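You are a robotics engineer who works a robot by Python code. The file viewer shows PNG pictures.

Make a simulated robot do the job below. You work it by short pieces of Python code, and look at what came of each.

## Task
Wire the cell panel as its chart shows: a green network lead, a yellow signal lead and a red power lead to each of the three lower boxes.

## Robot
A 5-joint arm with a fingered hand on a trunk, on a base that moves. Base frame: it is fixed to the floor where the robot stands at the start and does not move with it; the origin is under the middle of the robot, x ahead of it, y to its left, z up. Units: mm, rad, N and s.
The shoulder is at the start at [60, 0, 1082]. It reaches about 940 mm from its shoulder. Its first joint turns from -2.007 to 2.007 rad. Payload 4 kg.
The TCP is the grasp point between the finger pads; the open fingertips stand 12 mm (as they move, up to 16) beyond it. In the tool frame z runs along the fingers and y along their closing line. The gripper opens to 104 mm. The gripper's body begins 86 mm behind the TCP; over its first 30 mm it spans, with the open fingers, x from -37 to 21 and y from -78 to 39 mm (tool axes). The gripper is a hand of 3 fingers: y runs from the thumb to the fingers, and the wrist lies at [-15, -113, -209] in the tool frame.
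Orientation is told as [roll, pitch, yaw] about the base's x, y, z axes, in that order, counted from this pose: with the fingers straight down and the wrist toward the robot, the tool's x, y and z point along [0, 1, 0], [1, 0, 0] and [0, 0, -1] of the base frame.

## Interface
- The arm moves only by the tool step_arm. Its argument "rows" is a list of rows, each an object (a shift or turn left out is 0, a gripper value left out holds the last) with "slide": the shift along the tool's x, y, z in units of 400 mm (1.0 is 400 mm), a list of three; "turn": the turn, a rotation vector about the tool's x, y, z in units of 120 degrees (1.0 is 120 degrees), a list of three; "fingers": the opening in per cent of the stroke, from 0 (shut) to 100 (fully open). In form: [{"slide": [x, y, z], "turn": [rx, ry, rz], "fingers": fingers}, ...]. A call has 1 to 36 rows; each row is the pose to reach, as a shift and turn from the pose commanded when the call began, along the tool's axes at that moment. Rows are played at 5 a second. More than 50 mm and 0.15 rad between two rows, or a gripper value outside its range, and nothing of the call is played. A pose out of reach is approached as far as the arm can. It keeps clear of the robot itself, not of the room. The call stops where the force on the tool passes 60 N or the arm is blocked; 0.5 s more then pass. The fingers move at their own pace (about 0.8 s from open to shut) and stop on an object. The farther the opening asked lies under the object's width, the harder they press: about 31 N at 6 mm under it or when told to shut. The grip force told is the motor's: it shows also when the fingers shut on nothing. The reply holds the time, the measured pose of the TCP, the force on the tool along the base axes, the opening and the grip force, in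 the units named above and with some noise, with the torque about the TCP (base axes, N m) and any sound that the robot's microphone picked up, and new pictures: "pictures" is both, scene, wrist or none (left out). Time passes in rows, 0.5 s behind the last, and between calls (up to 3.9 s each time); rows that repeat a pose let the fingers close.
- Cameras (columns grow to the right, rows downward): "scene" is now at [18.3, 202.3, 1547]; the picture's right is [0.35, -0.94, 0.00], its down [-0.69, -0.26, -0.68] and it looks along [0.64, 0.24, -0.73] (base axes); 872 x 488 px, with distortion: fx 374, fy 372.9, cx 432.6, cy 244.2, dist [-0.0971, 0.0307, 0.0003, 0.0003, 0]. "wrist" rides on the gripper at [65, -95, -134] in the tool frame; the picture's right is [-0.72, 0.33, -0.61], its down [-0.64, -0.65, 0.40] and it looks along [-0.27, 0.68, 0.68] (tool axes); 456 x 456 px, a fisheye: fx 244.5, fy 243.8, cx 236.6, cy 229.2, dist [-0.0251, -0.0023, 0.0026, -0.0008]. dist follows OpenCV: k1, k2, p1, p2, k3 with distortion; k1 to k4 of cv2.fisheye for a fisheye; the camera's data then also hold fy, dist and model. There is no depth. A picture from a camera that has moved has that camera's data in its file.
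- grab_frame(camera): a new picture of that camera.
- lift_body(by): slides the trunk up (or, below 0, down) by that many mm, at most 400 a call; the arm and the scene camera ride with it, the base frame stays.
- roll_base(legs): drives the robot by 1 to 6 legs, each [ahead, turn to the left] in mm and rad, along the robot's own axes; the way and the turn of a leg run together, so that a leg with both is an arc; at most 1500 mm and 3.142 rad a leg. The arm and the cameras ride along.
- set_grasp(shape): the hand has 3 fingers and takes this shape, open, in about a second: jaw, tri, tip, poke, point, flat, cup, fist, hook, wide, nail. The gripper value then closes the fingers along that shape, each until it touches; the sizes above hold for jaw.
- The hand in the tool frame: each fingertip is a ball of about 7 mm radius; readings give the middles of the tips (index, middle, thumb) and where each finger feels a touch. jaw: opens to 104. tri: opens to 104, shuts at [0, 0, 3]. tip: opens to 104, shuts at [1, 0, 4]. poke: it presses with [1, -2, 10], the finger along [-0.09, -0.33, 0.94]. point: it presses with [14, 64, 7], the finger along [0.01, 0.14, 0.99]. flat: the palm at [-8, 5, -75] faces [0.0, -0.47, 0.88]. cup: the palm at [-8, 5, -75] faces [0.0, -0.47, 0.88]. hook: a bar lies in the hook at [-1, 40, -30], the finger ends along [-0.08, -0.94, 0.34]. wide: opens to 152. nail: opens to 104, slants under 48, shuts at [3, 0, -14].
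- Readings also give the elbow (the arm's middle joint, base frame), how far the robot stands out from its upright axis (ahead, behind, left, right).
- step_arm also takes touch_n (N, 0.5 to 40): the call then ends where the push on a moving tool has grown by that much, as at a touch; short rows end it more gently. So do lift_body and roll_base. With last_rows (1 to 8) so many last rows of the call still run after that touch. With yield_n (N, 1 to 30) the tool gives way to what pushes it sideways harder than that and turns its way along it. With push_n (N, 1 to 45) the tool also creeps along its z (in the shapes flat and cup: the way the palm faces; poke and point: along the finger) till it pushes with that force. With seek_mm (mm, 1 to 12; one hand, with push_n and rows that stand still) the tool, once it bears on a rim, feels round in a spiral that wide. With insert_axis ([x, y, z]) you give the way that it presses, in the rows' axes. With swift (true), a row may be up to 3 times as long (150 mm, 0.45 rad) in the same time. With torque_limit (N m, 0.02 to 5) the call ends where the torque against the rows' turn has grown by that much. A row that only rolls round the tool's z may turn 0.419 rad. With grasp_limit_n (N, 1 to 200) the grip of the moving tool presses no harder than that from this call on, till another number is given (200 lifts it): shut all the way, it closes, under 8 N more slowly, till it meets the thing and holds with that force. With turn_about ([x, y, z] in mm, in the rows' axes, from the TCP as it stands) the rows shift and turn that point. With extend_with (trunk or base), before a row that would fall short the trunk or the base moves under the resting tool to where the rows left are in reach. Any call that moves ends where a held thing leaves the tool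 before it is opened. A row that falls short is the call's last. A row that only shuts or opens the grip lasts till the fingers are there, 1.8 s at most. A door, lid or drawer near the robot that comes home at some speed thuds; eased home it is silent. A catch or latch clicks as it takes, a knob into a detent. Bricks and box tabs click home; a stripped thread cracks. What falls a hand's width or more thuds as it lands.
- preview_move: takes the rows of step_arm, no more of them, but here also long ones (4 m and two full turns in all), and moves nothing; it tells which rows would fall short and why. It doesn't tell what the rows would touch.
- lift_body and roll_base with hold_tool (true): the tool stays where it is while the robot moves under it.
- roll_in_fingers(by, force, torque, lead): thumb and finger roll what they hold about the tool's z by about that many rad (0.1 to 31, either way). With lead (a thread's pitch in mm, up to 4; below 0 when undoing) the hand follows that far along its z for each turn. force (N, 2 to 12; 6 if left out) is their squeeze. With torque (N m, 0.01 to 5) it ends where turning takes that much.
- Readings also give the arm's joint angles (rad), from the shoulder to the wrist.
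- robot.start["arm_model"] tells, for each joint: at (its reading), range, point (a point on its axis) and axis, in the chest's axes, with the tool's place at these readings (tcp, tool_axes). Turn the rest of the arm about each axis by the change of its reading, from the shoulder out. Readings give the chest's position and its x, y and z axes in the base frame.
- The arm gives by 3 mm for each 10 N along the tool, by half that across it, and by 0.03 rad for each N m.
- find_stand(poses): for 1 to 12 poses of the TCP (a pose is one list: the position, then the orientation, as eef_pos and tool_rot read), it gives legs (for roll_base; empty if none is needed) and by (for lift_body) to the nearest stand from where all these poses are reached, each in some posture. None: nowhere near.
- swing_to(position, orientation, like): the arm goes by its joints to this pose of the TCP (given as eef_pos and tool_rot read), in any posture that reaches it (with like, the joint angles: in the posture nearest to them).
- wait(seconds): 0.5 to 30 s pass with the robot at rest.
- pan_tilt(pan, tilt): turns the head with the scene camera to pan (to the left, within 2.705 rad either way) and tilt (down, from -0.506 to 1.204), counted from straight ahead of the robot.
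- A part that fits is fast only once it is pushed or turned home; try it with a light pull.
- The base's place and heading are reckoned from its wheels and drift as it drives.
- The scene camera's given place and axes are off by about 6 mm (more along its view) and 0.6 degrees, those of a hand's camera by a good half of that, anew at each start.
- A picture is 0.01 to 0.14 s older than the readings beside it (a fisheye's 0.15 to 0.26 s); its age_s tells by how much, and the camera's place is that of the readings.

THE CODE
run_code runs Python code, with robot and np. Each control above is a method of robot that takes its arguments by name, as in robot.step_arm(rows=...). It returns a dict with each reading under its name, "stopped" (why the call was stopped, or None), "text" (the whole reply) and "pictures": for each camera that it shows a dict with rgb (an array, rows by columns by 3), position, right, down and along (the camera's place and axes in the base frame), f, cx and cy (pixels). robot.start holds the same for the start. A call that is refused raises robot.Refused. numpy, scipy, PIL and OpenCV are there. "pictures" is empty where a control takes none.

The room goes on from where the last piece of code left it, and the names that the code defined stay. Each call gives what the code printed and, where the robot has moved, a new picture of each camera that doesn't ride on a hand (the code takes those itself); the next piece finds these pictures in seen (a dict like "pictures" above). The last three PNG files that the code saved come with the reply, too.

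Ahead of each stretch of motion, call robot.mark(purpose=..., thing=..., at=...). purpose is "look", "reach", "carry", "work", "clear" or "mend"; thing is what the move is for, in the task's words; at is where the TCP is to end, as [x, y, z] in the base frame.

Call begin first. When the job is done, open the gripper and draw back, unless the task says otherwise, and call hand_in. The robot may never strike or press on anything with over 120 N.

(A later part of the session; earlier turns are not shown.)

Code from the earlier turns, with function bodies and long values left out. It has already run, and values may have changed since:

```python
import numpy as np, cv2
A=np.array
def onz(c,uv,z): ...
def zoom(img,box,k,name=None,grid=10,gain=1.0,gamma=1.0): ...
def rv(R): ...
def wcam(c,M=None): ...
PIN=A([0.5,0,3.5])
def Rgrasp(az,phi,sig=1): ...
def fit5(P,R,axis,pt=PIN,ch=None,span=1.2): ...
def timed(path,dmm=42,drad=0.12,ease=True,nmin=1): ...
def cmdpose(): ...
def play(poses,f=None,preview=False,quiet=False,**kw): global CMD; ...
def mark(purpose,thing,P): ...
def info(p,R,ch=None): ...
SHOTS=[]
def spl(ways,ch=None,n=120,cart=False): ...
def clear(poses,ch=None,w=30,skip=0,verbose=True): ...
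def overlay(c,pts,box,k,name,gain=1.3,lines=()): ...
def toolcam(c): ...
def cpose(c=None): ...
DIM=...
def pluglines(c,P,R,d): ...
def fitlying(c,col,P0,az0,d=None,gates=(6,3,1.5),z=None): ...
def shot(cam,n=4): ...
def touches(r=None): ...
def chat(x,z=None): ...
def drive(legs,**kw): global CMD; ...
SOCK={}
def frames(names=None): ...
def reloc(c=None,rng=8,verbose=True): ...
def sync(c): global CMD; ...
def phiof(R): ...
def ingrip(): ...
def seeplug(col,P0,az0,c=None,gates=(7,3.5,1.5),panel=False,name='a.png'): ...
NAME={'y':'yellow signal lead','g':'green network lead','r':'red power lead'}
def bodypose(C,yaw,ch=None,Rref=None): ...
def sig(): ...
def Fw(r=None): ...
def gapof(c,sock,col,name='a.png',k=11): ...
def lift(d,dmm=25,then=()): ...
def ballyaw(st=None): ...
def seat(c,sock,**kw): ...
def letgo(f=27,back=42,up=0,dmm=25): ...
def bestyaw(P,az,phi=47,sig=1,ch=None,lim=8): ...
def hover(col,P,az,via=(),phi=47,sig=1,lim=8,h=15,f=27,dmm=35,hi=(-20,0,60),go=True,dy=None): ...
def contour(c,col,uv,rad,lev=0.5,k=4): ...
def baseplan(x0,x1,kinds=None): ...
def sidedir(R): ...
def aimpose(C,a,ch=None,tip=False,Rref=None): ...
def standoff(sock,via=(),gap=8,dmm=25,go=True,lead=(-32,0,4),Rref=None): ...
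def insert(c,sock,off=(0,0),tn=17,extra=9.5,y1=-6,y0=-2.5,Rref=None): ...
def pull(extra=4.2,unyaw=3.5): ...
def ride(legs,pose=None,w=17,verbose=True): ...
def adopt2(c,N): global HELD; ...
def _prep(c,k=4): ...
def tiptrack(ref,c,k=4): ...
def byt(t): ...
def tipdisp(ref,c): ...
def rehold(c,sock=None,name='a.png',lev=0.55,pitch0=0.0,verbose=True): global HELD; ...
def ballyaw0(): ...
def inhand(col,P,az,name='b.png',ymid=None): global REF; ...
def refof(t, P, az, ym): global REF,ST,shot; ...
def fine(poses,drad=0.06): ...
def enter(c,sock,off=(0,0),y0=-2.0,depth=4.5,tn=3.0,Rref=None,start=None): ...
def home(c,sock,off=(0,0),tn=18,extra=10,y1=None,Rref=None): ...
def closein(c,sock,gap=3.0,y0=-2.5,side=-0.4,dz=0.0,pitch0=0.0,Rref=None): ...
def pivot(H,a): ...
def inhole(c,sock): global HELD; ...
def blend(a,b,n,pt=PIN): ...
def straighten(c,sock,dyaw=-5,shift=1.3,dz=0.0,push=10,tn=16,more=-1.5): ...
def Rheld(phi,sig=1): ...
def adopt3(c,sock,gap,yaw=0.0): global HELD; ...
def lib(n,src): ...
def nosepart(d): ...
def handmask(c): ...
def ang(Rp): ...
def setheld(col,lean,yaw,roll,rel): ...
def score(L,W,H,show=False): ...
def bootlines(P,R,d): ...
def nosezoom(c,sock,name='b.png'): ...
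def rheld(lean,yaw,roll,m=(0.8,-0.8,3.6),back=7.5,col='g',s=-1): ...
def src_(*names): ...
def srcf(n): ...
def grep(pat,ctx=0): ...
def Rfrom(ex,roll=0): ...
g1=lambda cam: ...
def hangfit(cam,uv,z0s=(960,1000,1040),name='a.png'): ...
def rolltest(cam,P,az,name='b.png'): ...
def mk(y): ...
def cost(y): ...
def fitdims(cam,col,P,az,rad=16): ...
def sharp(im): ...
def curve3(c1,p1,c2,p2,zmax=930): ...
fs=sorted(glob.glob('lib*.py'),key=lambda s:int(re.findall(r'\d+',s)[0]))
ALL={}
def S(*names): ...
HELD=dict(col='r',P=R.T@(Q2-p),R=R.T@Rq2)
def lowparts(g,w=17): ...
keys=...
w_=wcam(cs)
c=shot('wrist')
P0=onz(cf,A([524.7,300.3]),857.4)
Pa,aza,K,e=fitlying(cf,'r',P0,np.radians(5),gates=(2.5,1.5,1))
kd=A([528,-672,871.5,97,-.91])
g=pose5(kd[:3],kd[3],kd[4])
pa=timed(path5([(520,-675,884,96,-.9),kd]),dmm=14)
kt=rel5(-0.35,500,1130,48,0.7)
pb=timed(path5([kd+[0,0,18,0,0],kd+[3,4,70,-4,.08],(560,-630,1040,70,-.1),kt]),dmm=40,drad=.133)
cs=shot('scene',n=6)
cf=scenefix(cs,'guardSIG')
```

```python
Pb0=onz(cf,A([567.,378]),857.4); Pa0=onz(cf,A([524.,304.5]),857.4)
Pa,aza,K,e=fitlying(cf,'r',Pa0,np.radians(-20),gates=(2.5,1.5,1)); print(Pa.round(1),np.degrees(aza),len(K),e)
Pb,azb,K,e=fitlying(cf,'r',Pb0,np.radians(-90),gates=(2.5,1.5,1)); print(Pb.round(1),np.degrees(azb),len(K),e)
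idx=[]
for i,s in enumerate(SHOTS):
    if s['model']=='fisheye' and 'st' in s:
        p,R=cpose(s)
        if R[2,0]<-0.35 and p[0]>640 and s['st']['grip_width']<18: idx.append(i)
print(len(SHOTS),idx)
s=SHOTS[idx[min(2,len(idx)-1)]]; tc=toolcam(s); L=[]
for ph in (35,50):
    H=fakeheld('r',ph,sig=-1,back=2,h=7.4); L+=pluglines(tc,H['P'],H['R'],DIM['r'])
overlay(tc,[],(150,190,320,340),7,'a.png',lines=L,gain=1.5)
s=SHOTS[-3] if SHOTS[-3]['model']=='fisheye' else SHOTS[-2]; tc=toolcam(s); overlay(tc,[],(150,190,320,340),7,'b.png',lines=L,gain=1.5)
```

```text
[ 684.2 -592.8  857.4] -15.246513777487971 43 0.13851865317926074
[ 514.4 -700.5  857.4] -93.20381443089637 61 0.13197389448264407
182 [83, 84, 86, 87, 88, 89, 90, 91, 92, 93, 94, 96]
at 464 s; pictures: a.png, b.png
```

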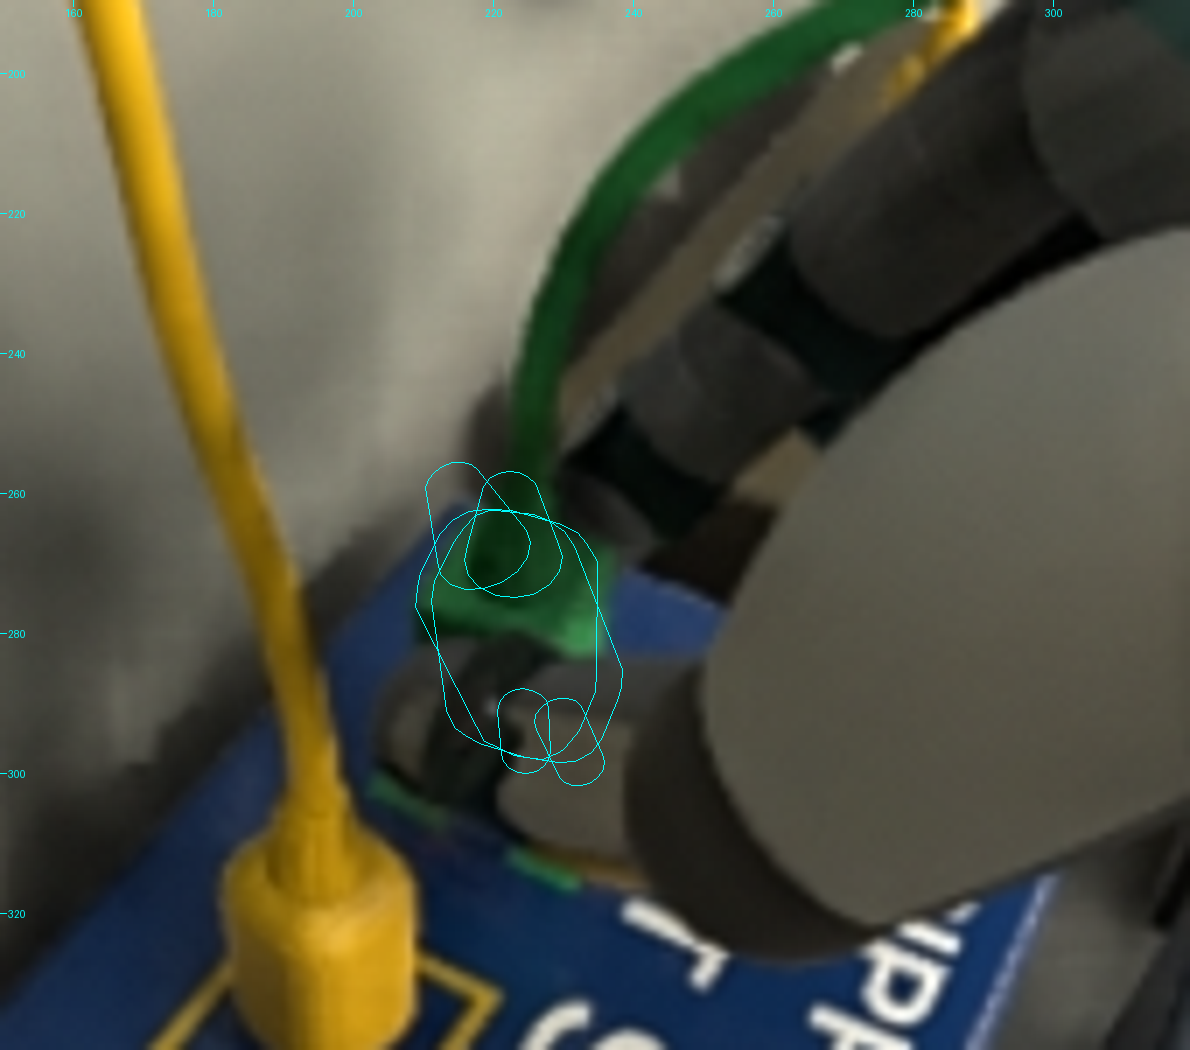

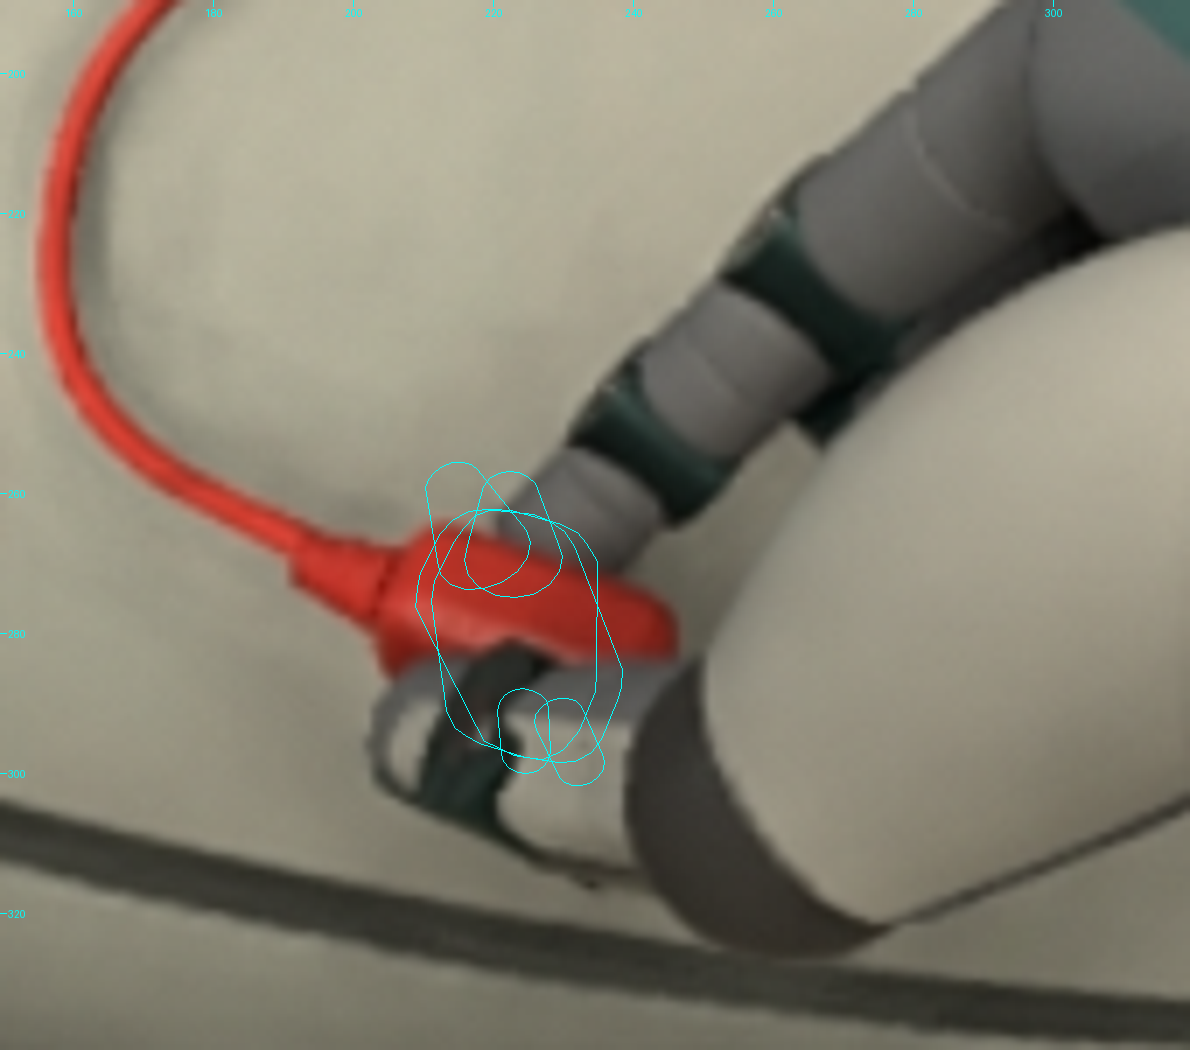

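```python
legs=[[-70,-1.62],[-730,0]]; g_,x_,_=ride(legs,w=27)
ch=chat(x_)
for P_,a_ in ((A([686,-590,857.4]),6),(A([686,-590,857.4]),10),(A([682,-555,857.4]),8),(A([682,-555,857.4]),12)):
    Rg=Rgrasp(np.radians(a_),np.radians(42),1); g=fit5(P_+[0,0,1.5],Rg,Rg[:,1],ch=ch,span=.6)
    if g is None: print(P_,a_,None); continue
    b,qm,rm=clear([g[:2]],ch=ch,w=27,verbose=False); print(P_.round(),a_,'phi %.0f'%leanof(g[1],1),'reach %.3f qm %.2f'%(rm,qm),{k:v[0] for k,v in b.items() if v[0]<60})
H=HELD; HELD=fakeheld('r',42,h=7.4); s=aimpose(SOCK['guardPWR']+[9,0,0],-2.5,ch=ch,tip=True); print('ins roll %.1f'%np.degrees(s[2]),info(*s[:2],ch)); clear([s[:2]],ch=ch,w=17); HELD=H
```

```text
ride {} tool ends [ 179. -527. 1133.] stand [38. 10.] -93.1 {'legL': 60, 'legR': 4, 'barL': 81, 'barR': 32, 'edge': 284}
[ 686. -590.  857.] 6 phi 42 reach 0.949 qm 0.82 {'table': 1.9, 'boxes': 31.8}
[ 686. -590.  857.] 10 phi 36 reach 0.966 qm 0.70 {'table': 2.0, 'boxes': 22.5}
[ 682. -555.  857.] 8 phi 41 reach 0.915 qm 1.01 {'table': 1.9, 'boxes': 35.1, 'plate': 59.1, 'foot': 59.2}
[ 682. -555.  857.] 12 phi 35 reach 0.932 qm 0.92 {'table': 2.0, 'boxes': 25.3}
ins roll 21.4 q [-1.    0.92  1.28  0.27  1.36] err 0.000 reach 0.862 margin 0.95
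clear {'table': (31.9, 0, 0), 'boxes': (6.0, 0, 1)} qmargin 0.95 reach 0.862
at 464 s; pictures: none, as the robot has not moved
```

```python
mark('reach',NAME['r'],Pa)
drive([[-70,-1.62],[-730,0]])
cs=look(0.92,0.85,n=6); c=shot('wrist'); bothloc([cs],rng=30); cf=scenefix(cs,'guardSIG')
overlay(cf,[Pa,Pb],(200,60,872,420),2,'a.png',lines=frames())
```

```text
t 471.6 pinch [ 169.2 -518.3 1129.8] F [ 0.7  0.  -0.5] M [-0.02  0.04  0.  ] w 28.6 g 0.0 tips [[-0.1, 21.5, 3.6], [-9.1, -3.5, -48.1], [0.4, -21.4, 3.1]] stop None
    stops so far: 1
stand [14.989 15.659 -1.603] wanted [38.442 10.388 -1.625]
panel seen off by [ -1.8 -13.2] turn -0.53 score 8.5
stand [14.403 22.713 -1.593]
scene shift px [0. 0.] score 7.5
at 473 s; pictures: scene, a.png
```

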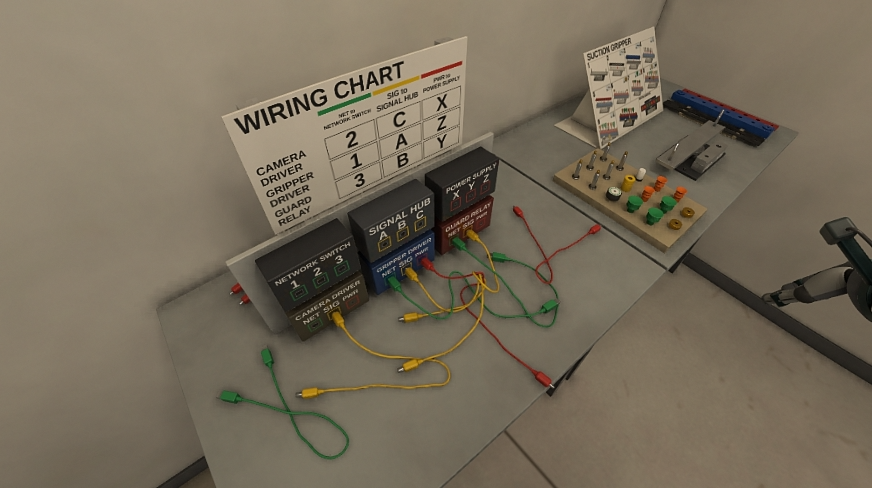

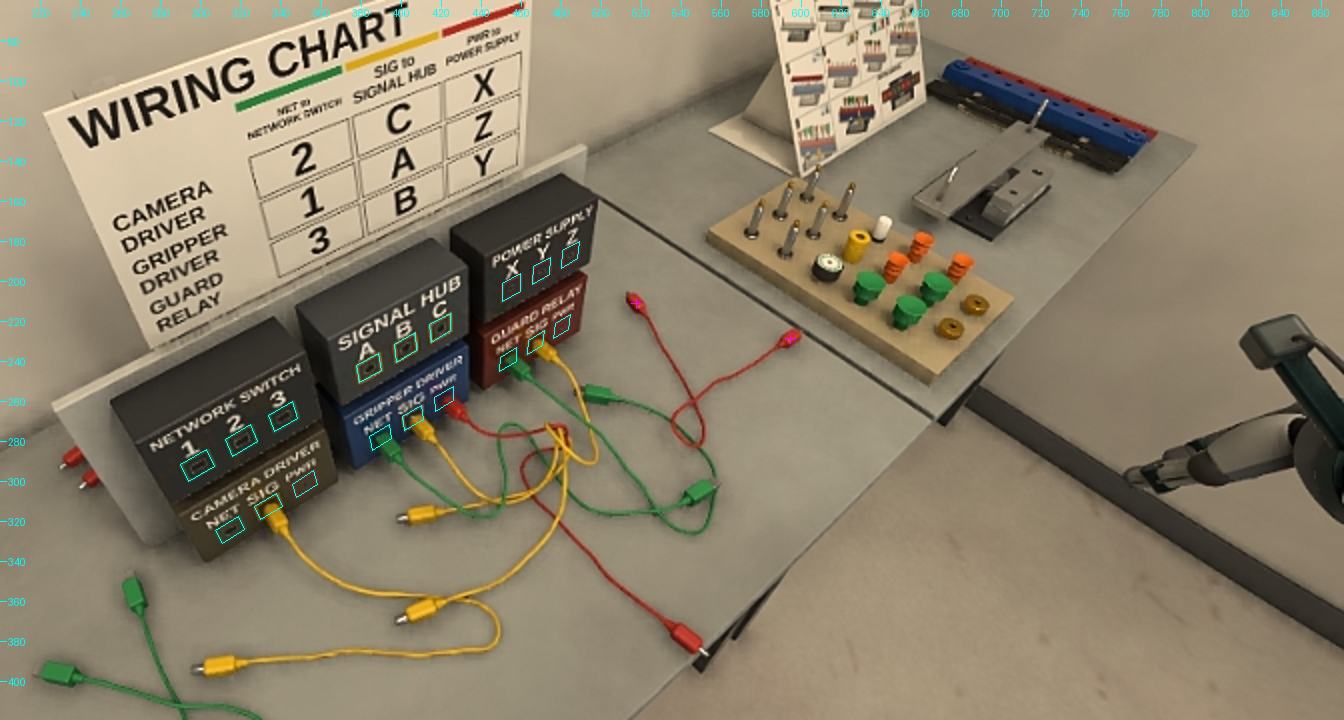

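```python
for P_,a_ in ((A([686,-592,857.4]),5),(A([686,-592,857.4]),8),(A([682,-555,857.4]),9),(A([682,-555,857.4]),12)):
    Rg=Rgrasp(np.radians(a_),np.radians(42),1); g=fit5(P_+[0,0,1.5],Rg,Rg[:,1],span=.6)
    b,qm,rm=clear([g[:2]],w=27,verbose=False); print(P_.round(),a_,'phi %.0f'%leanof(g[1],1),'reach %.3f qm %.2f'%(rm,qm),{k:v[0] for k,v in b.items() if v[0]<60})
Rg=Rgrasp(np.radians(7),np.radians(42),1); g=fit5(A([686,-593,877.]),Rg,Rg[:,1],span=.6); k=key5(g[:2]); print(k.round(2),key5().round(2))
pa=timed(path5([(430,-570,1040,42,.85),k+[-45,0,45,0,0],k]),dmm=44); b,qm,rm=clear(pa,w=27); print(len(pa))
if rm<.985 and min(v[0] for v in b.values())>12:
    play(pa,f=27); c,P,az=seeplug('r',Pa,-15,panel=True)
```

```text
[ 686. -592.  857.] 5 phi 44 reach 0.980 qm 0.58 {'table': 1.9, 'boxes': 36.5}
[ 686. -592.  857.] 8 phi 39 reach 0.994 qm 0.40 {'table': 2.0, 'boxes': 28.6}
[ 682. -555.  857.] 9 phi 40 reach 0.953 qm 0.79 {'table': 2.0, 'boxes': 33.8, 'plate': 59.5, 'foot': 59.6}
[ 682. -555.  857.] 12 phi 36 reach 0.966 qm 0.70 {'table': 2.0, 'boxes': 26.6}
[ 686.   -593.    877.     37.29    0.96] [ 173.43 -509.93 1129.92   48.19    0.69]
clear {'table': (20.1, 15, 1), 'boxes': (31.2, 15, 17)} qmargin 0.26 reach 0.988
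16
at 473 s; pictures: none, as the robot has not moved
```

```python
Rg=Rgrasp(np.radians(4),np.radians(42),1); g=fit5(A([686,-593,877.]),Rg,Rg[:,1],span=.6); k=key5(g[:2])
pa=timed(path5([(430,-570,1040,42,.85),k+[-45,0,45,0,0],k]),dmm=44); b,qm,rm=clear(pa,w=27); print(len(pa))
assert rm<.985 and min(v[0] for v in b.values())>12
play(pa,f=27); c,P,az=seeplug('r',Pa,-15,panel=True)
```

```text
clear {'table': (20.0, 15, 1), 'boxes': (39.6, 15, 17)} qmargin 0.26 reach 0.973
16
t 476.6 pinch [ 688.1 -591.   875.3] F [-0.5 -0.1  0.6] M [-0.01 -0.02  0.01] w 28.6 g 0.1 tips [[-0.1, 21.5, 3.6], [-9.1, -3.5, -48.1], [0.4, -21.4, 3.1]] stop None
    joints allow a turn about the tool's z of: [0.0, 0.0]
    stops so far: 1
    err to aim [ 2.1  2.  -1.7] [ 0.06 -0.01  0.03]
panel n 16 med px 0.03 shift [-2.5 -1.2  3.1] rot [ 0.01  0.   -0.2 ] sd [1.18 0.86 1.33]
plug [ 685.6 -595.6  857.4] az -16.6 n 53 e 0.11 pinch rel [-0.9  2.5 21.7] phi 46.3 hand az 3.9
at 477 s; pictures: scene, a.png
```

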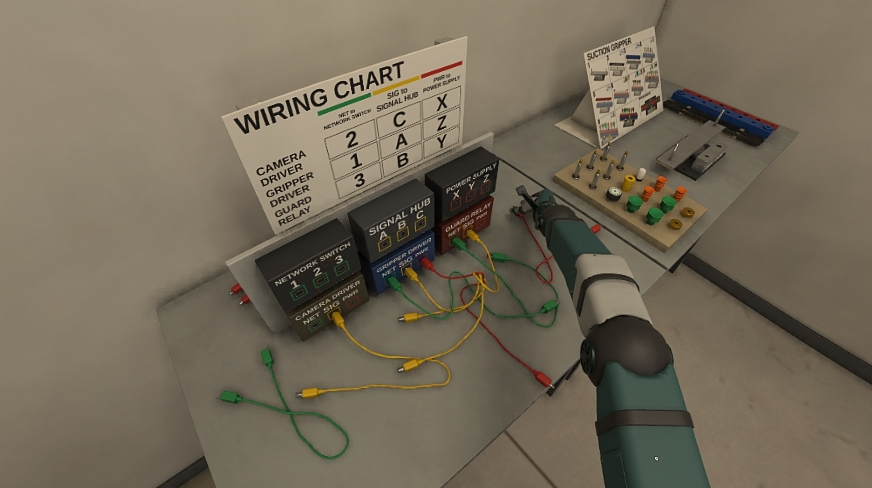

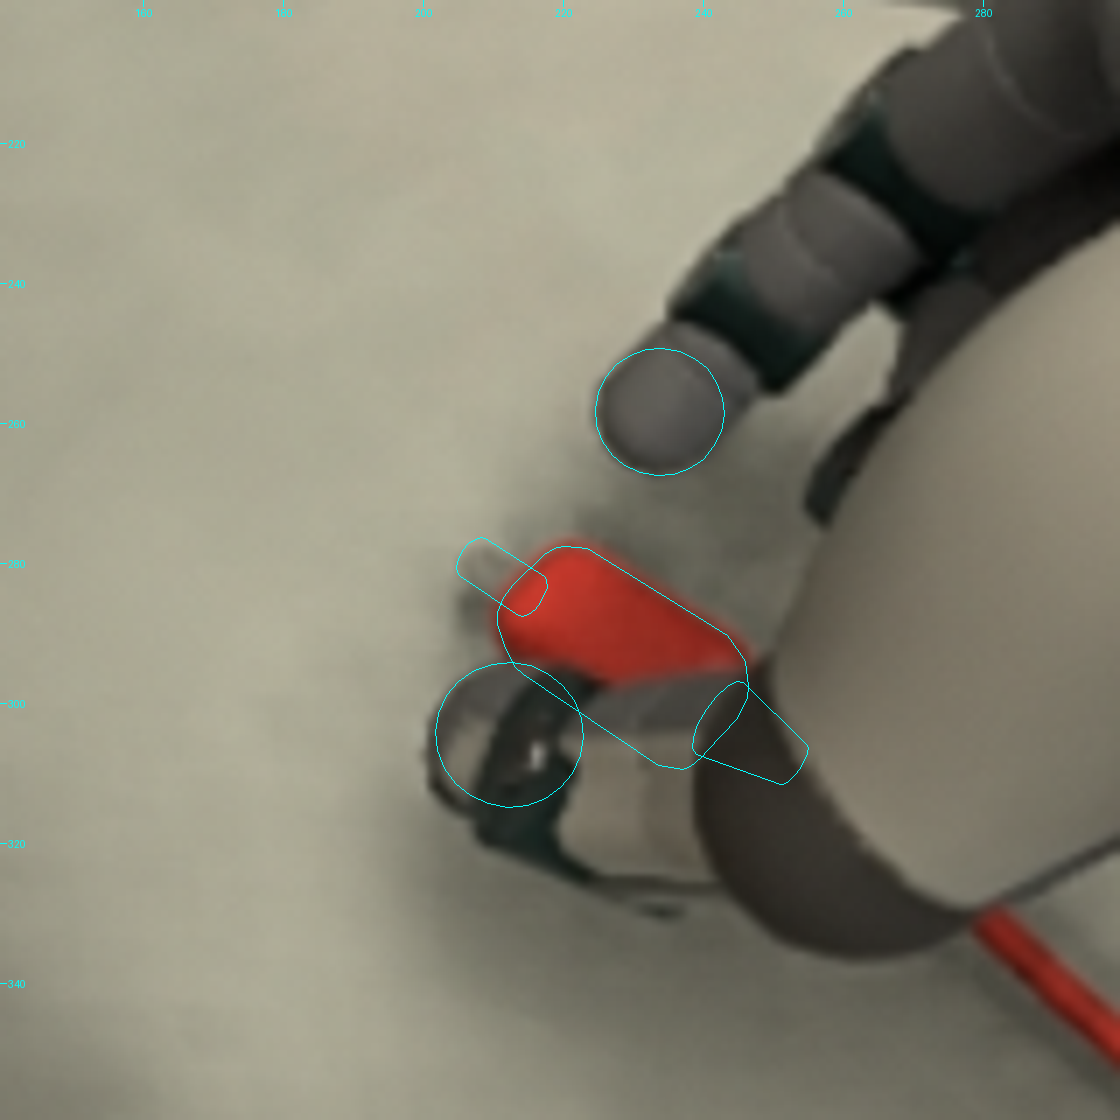

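```python
sync(c)
def lp(P,a,phi0=42):
    Rg=Rgrasp(np.radians(a),np.radians(phi0),1); return fit5(A(P,float),Rg,Rg[:,1],span=.6)[:2]
way=[lp((687.5,-595,871),4),lp((687.5,-595.5,864.5),4),lp((688.5,-589,863.2),4.5),lp((690,-572,863),6.5),lp((690.5,-550,863),9)]
pa=timed(spl([cmdpose()]+way,cart=True),dmm=9); clear(pa,w=27); print(len(pa),sag(pa))
play(pa,f=27); c,P,az=seeplug('r',A([689,-556,857.4]),3,panel=True)
```

```text
clear {'table': (6.0, 4, 0), 'boxes': (28.0, 8, 17), 'plate': (50.5, 8, 1), 'foot': (51.0, 8, 1)} qmargin 0.58 reach 0.980
9 [876.5, 870.4, 863.6, 863.1, 863.0, 863.0, 863.0, 863.0, 863.0]
t 478.7 pinch [ 689.3 -550.3  864.8] F [-0.7  0.6 -0.5] M [ 0.01 -0.03  0.02] w 28.2 g 0.0 tips [[-0.1, 21.5, 3.6], [-9.1, -3.5, -48.1], [0.4, -21.4, 3.1]] stop None
    joints allow a turn about the tool's z of: [0.0, 0.0]
    stops so far: 1
    err to aim [-1.2 -0.3  1.8] [-0.2  -0.21 -0.13]
panel n 38 med px 0.05 shift [ 4.5 -2.5 -3.3] rot [ 0.02 -0.2  -0.29] sd [0.51 0.38 0.33]
plug [ 693.1 -560.6  857.4] az -0.1 n 98 e 0.25 pinch rel [0.7 6.6 2.9] phi 41.5 hand az 8.7
at 479 s; pictures: scene, a.png
```

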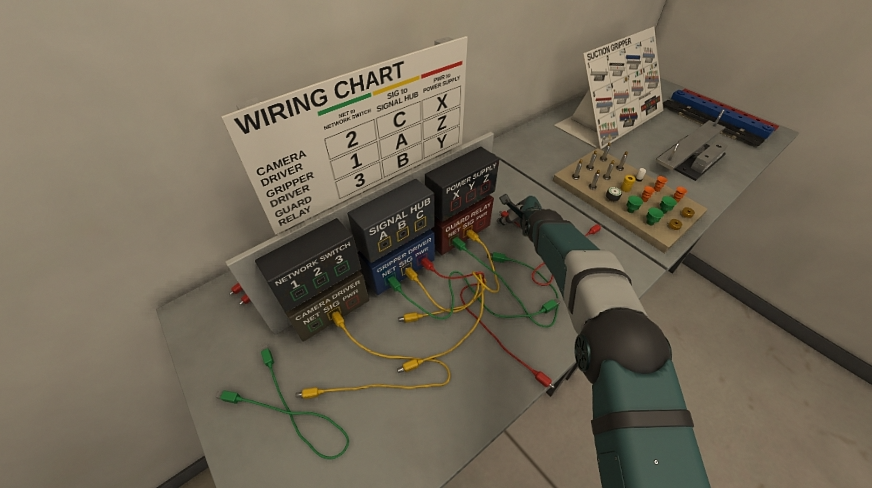

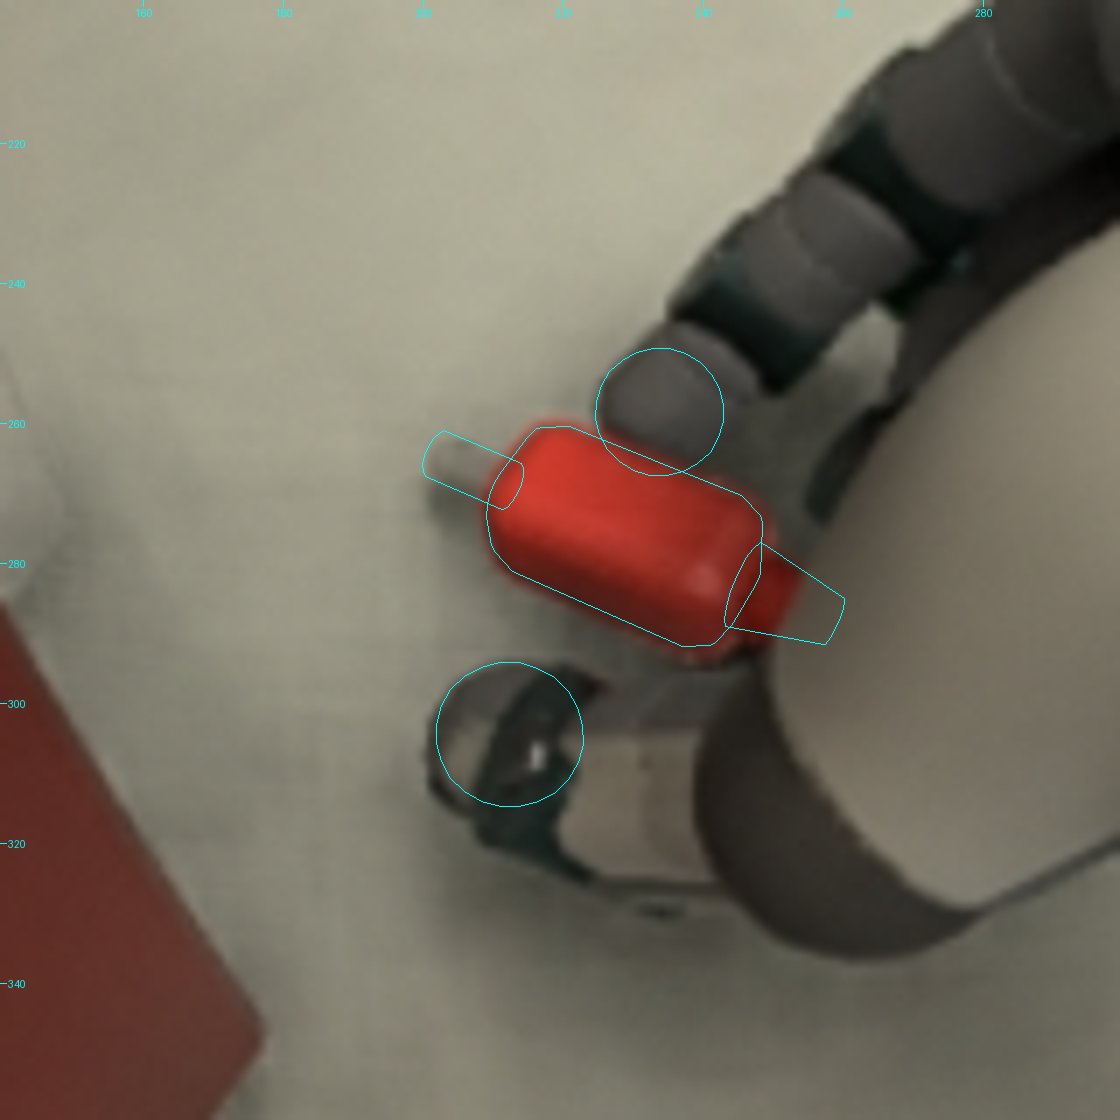

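```python
sync(c)
g1_=rollpinch(A([693.0,-547,860.3]),dirn(8,0),3,back=1.5,side=0); g2_=rollpinch(A([692.5,-540,859.8]),dirn(7.5,0),4,back=2.0,side=0); print(g2_[2],info(*g2_[:2]))
pa=timed(spl([cmdpose(),g1_[:2],g2_[:2]],cart=True),dmm=5,drad=.05,ease=False); pa+=[(g2_[0]-[0,0,z],g2_[1]) for z in (.9,1.8,2.7,3.6)]; clear(pa,w=27); print(sag(pa))
play(pa,touch_n=1.8); c,P,az=seeplug('r',A([693,-546,857.4]),6,panel=True)
```

```text
40.34016128773917 q [-0.91  1.23  0.84  0.21  1.01] err 0.000 reach 0.952 margin 0.80
clear {'table': (-2.2, 7, 0), 'boxes': (20.7, 1, 17), 'plate': (48.2, 0, 1), 'foot': (48.4, 0, 1)} qmargin 0.75 reach 0.960
[860.3, 860.3, 860.1, 859.8, 858.9, 858.0, 857.1, 856.2]
t 480.6 pinch [ 690.  -540.8  861.2] F [-1.1 -0.5  1. ] M [-0.01 -0.01  0.02] w 28.2 g 0.0 tips [[-0.1, 21.5, 3.6], [-9.1, -3.5, -48.1], [0.4, -21.4, 3.1]] stop stopped in row 7: the force on the tool changed by as much as was asked; the commanded pose now lies on the row's line, as far along as the tool got
    touch: [[-5.4, 22.0, 11.6], -, -]
    joints allow a turn about the tool's z of: [0.0, 0.0]
    stops so far: 1
    stopped in row 7: the force on the tool changed by as much as was asked; the commanded pose now lies on the row's line, as far along as the tool got
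    err to aim [-0.5 -0.5  5. ] [ 0.03 -0.16 -0.13]
panel n 48 med px 0.06 shift [-1.8  3.8 -0.8] rot [-0.25  0.04  0.41] sd [0.31 0.15 0.12]
plug [ 691.5 -544.1  857.4] az 4.0 n 129 e 0.44 pinch rel [-1.8  6.5  3. ] phi 40.4 hand az 7.8
at 481 s; pictures: scene, a.png
```

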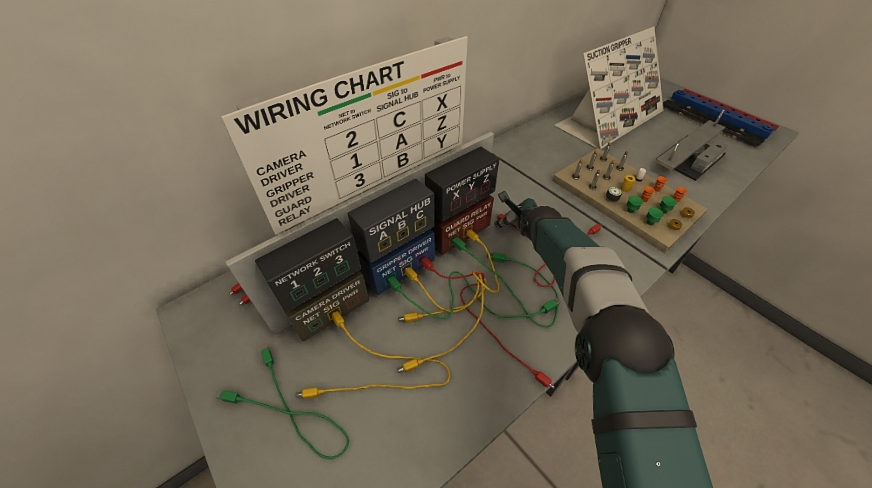

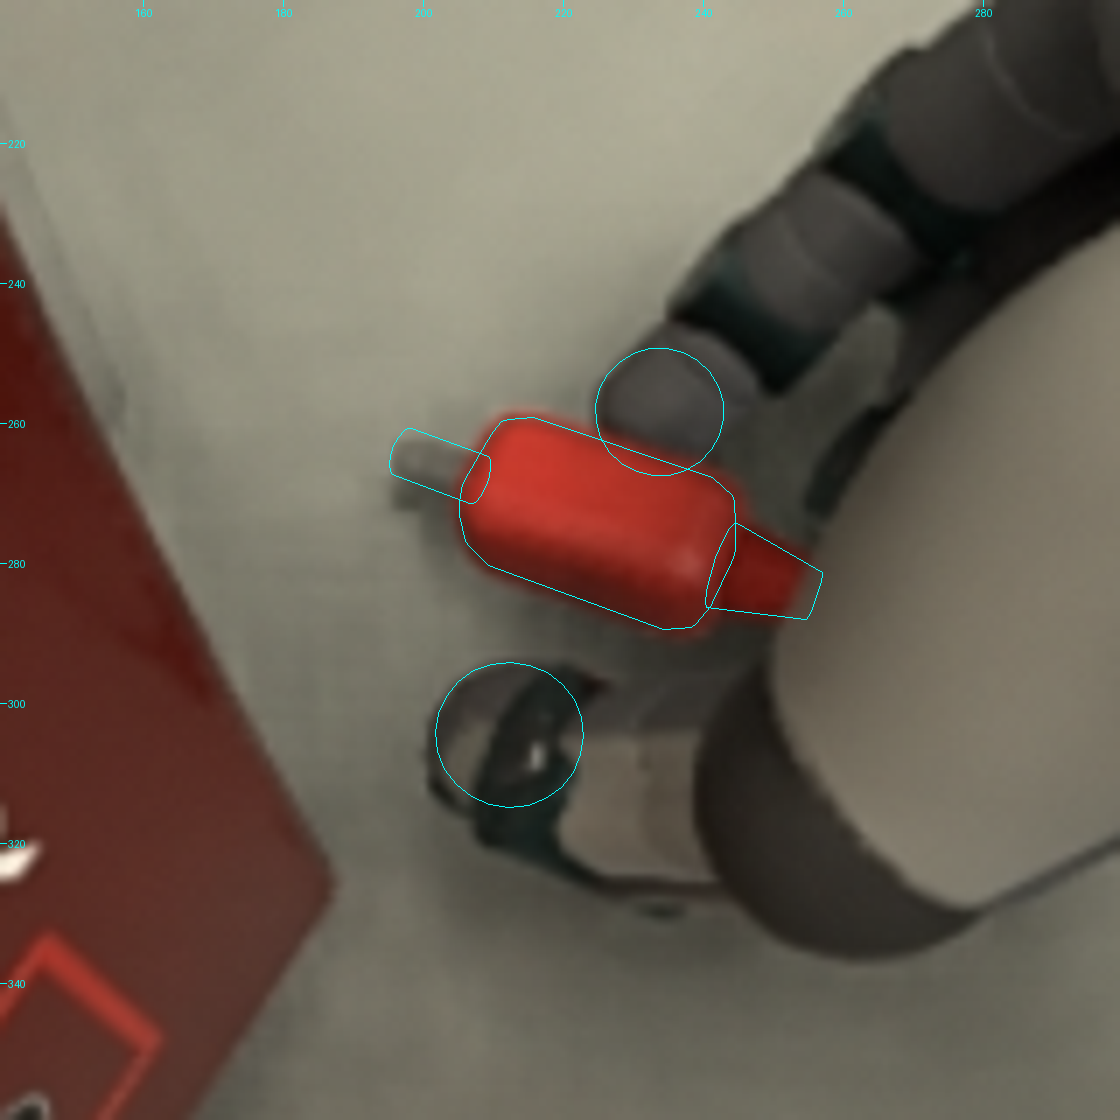

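```python
sync(c); p,R=cmdpose(); P0=p+R@PIN
g=rollpinch(P0+[0,0,-1.3],dirn(7,0),0.3,back=0,side=0); print(g[2],info(*g[:2]),np.degrees(rv(g[1]@R.T)).round(1))
pa=fine([g[:2]],drad=.04); play(pa+[g[:2]]*2,f=[27]*len(pa)+[0,0],grasp_limit_n=200)
c=reloc(); Q2,Rq2=fit3([c['fix']],'r',P+[0,6,0],6,0,rolls=(0,))
p,R=c['tool']; print('pinch rel',(Rfrom(Rq2[:,0],0).T@(p+R@PIN-Q2)).round(1),'yaw off %.1f'%np.degrees(np.arcsin(R[:,1]@Rq2[:,0])),(p+R@PIN).round(1))
```

```text
45.71561685726171 q [-0.91  1.21  0.96  0.    1.04] err 0.000 reach 0.932 margin 0.92 [-2.9 -5.9 -1. ]
t 483.3 pinch [ 689.3 -536.9  859.3] F [-0.2  0.3  0.6] M [ 0.   -0.01 -0.04] w 10.6 g 30.9 tips [[0.3, 9.8, 2.1], [-8.9, -3.3, -54.9], [-0.4, -13.1, 1.0]] stop None
    mean force: [0.42, 0.49, 0.21]
    touch: [[1.1, 7.2, 2.4], -, [-0.3, -8.6, 2.0]]
    joints allow a turn about the tool's z of: [0.0, 0.0]
    stops so far: 1
    err to aim [-0.   0.9  0.2] [ 0.26  0.14 -0.07]
panel n 50 med px 0.05 shift [1.  0.6 1. ] rot [-0.13  0.03 -0.09] sd [0.25 0.2  0.15]
roll0 0 score -17.6 [ 690.3 -535.3  858.5] [ 7.8 -5.8  2.8] [85] [0.07]
pinch rel [-1.2 -1.3  0.6] yaw off -0.8 [ 689.3 -536.8  859.3]
at 483 s; pictures: scene, a.png
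```

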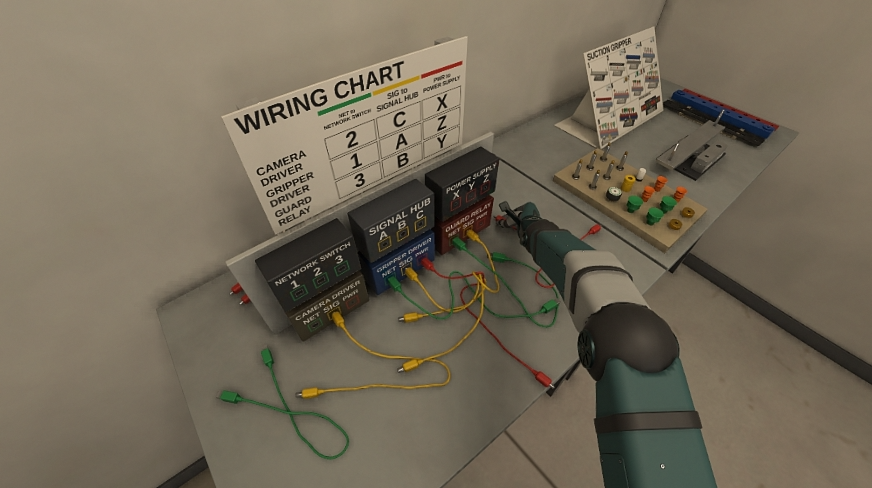

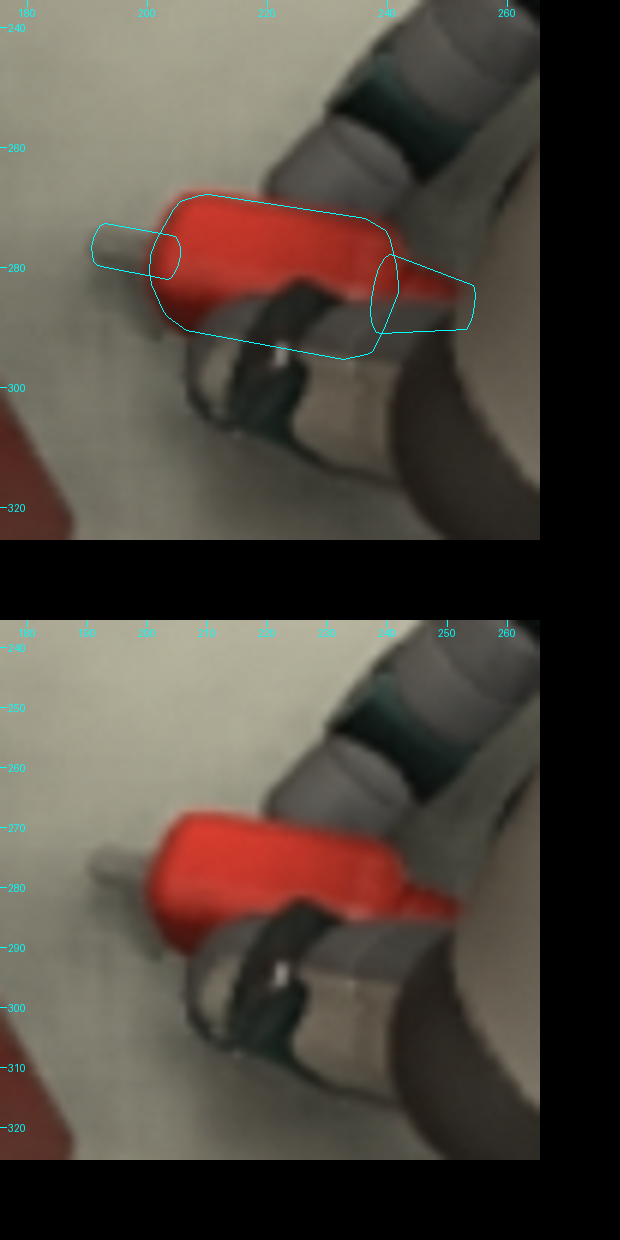

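```python
p,R=c['tool']; Rr_=Rfrom(dirn(7.5,-2),0)
HELD=dict(col='r',P=R.T@(A([690.3,-535.6,857.8])-p),R=R.T@Rr_); print(heldinfo()); HELD['by']=0.; REF=dict(HELD,c=c)
sync(c); k0=key5()
pa=tosock('guardPWR',[k0+[-8,0,14,0,.01],k0+[-48,12,30,4,.1]],gap=7,yaw=-1,lead=(-34,-8,0),dmm=24,drad=.11,go=False); print([(a+b@PIN).round().tolist() for a,b in pa])
mark('carry',NAME['r'],pa[-1][0]); play(pa)
c=see2('guardPWR')
```

```text
lean 47.5 yaw 0.5 roll 0.5 pinch rel [-1.2 -1.   1.4]
clear {'table': (8.8, 0, 0), 'boxes': (20.0, 8, 1), 'plate': (52.9, 0, 1), 'foot': (53.8, 0, 1)} qmargin 0.95 reach 0.927
9 rows; roll 17.3 [ 659.32 -460.52  895.1    44.66    1.36]
[[687.0, -537.0, 866.0], [676.0, -536.0, 877.0], [657.0, -532.0, 884.0], [640.0, -523.0, 890.0], [636.0, -503.0, 893.0], [633.0, -483.0, 894.0], [637.0, -464.0, 895.0], [652.0, -461.0, 895.0], [659.0, -461.0, 895.0]]
t 485.6 pinch [ 658.7 -461.1  894.2] F [-1.1  0.3 -0.8] M [0.01 0.01 0.  ] w 10.5 g 30.6 tips [[0.3, 9.8, 2.1], [-8.5, -2.3, -58.1], [-0.4, -13.1, 1.0]] stop None
    touch: [[1.0, 7.3, 2.7], -, [0.0, -9.6, 2.1]]
    joints allow a turn about the tool's z of: [0.0, 0.0]
    stops so far: 1
    err to aim [-0.6 -0.5 -0.9] [ 0.02 -0.15 -0.19]
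scene shift px [ 0.5 -0.5] score 6.4
n 83/333 21/245 [0.26 0.06]
guardPWR nose [-7.1 -1.1 -4.8] yaw,pitch,roll [ 1.3 -0.  21.2] | lean 47.7 yaw 2.7 roll -3.4 pinch rel [-2.8  0.8  3.6]
at 486 s; pictures: scene, a.png
```

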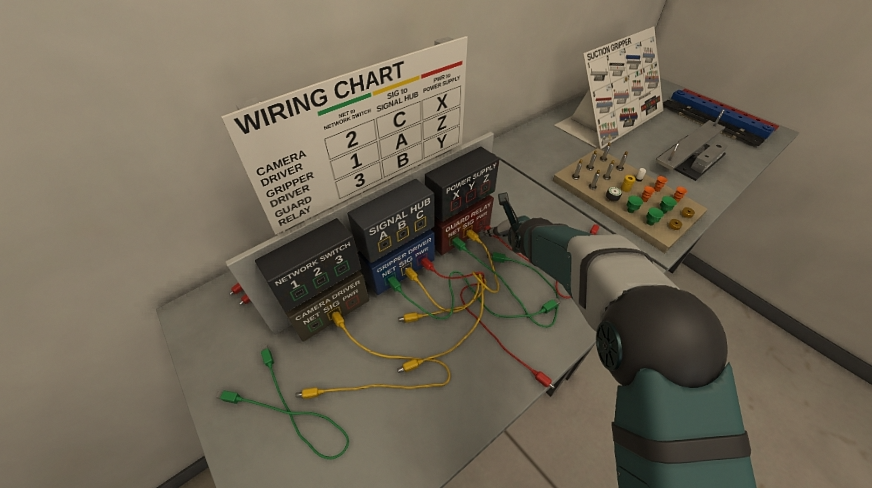

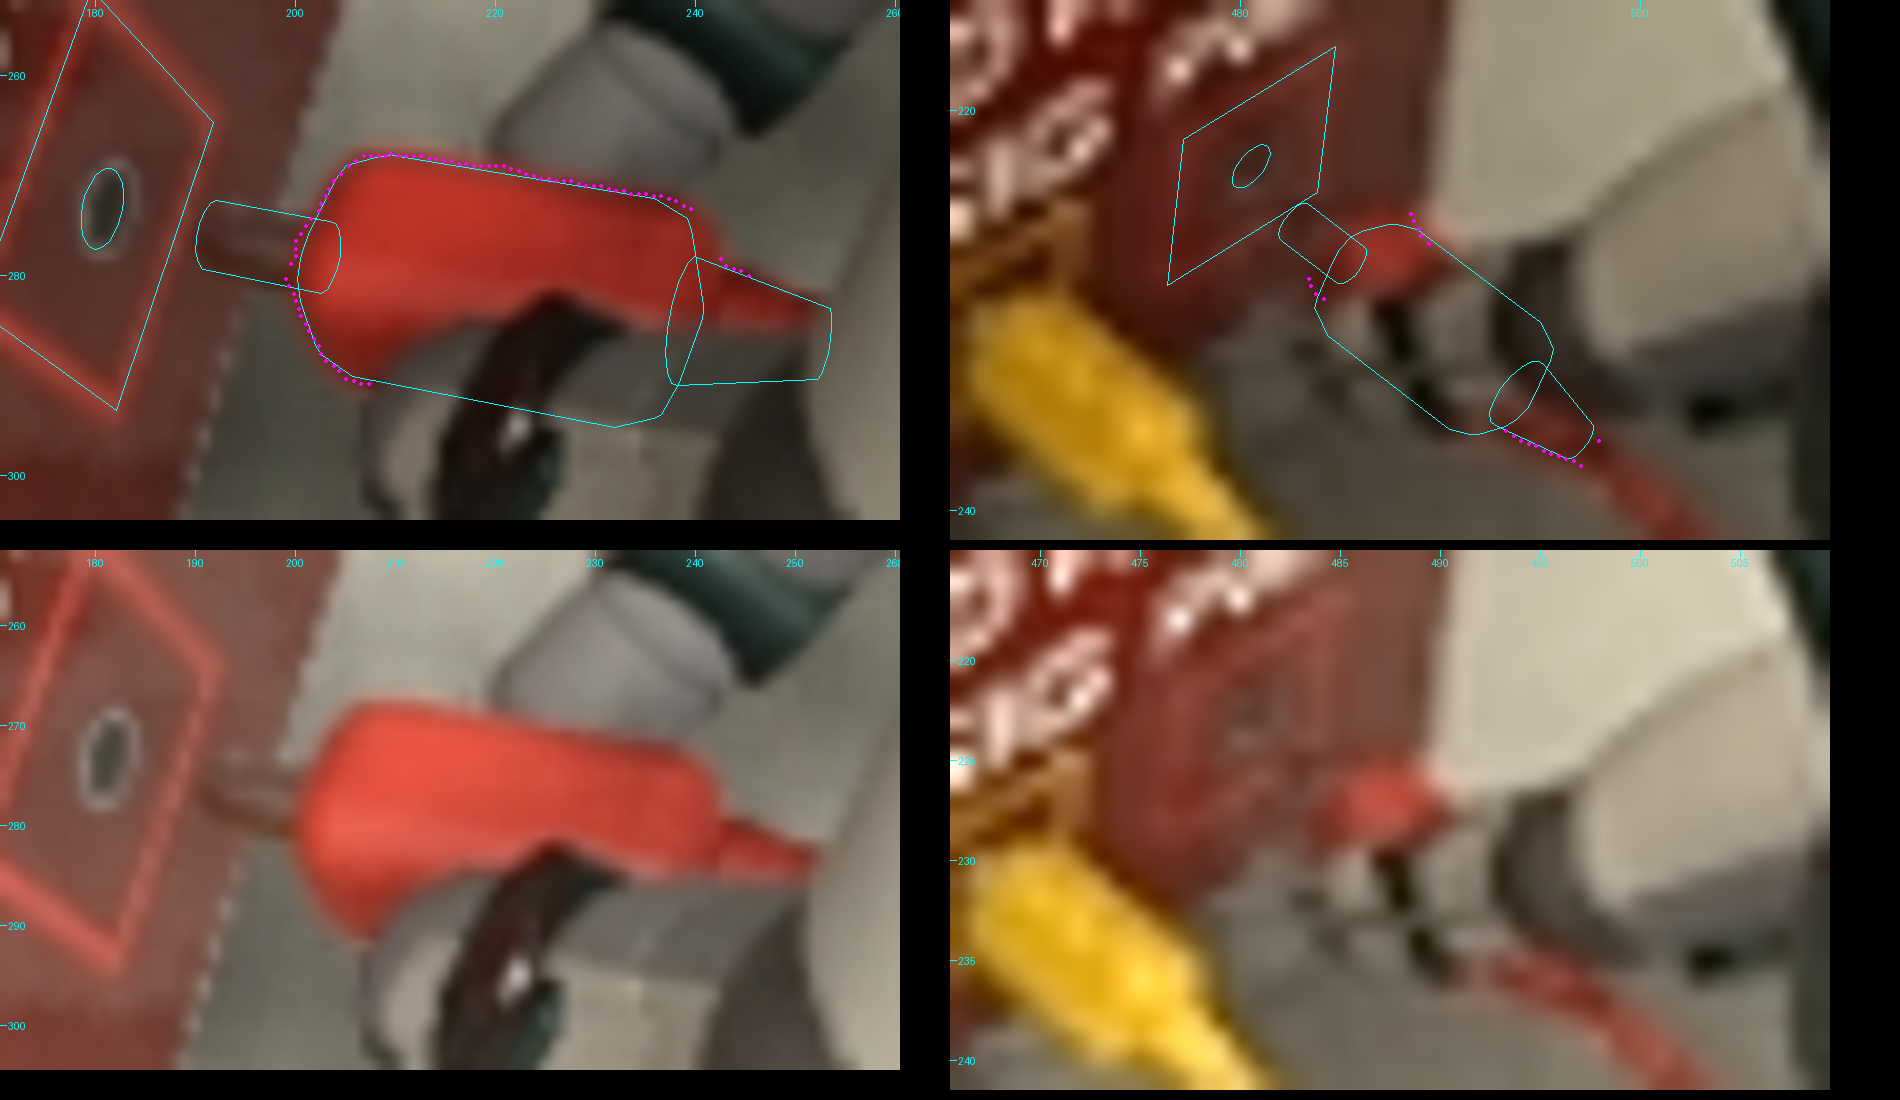

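```python
print(ALL['colness'][1]); print(ALL['contour'][1]); print(src_('_contour0') if False else '')
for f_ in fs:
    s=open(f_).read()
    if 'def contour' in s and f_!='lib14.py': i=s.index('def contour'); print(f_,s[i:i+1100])
HELD={k:v for k,v in REF.items() if k!='c'}; nosestate(c,'guardPWR'); print(touches(c['st']))
for cam,pts in ((c['fix'],[(215,274),(205,285),(186,280),(195,262),(246,281)]),(c['cf'],[(487,227),(480,228),(487,220),(495,236)])):
    print([cam['rgb'][y,x].round().tolist() for x,y in pts])
```

```text
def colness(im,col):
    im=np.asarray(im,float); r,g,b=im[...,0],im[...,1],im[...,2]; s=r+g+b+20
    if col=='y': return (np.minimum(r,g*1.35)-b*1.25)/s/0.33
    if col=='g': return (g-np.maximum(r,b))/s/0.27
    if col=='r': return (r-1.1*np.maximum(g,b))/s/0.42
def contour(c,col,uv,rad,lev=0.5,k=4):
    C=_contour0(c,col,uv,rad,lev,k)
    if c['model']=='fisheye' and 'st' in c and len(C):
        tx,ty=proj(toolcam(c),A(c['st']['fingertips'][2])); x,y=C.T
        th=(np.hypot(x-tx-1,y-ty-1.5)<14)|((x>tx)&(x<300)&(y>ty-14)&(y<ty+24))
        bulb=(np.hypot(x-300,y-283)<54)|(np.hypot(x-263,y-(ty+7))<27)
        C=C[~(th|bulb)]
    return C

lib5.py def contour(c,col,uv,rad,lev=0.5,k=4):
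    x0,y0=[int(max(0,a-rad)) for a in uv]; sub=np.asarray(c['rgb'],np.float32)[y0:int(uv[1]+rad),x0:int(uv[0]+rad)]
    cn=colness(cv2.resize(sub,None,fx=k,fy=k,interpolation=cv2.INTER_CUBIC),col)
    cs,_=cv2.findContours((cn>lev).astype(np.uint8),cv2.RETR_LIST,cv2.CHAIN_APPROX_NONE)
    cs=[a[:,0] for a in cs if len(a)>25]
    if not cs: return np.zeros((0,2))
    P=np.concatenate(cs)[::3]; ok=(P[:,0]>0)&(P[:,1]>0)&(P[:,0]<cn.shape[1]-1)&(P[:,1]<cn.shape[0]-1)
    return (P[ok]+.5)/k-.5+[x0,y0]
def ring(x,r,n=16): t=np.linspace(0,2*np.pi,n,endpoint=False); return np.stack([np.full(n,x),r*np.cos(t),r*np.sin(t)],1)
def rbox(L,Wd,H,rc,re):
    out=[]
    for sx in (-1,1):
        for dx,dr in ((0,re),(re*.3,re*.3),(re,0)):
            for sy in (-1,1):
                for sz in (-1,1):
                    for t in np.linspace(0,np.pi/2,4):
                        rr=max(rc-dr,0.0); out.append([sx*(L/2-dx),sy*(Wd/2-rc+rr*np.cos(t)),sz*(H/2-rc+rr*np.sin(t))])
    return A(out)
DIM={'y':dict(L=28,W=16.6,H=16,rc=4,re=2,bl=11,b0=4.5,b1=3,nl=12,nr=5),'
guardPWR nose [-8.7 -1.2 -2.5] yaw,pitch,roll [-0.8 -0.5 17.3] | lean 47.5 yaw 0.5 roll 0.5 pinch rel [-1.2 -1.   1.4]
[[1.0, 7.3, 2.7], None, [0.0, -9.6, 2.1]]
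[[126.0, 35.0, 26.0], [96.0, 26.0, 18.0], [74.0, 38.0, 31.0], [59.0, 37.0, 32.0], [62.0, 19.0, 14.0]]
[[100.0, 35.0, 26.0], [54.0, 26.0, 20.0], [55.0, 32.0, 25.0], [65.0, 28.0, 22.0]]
at 486 s; pictures: none, as the robot has not moved
```

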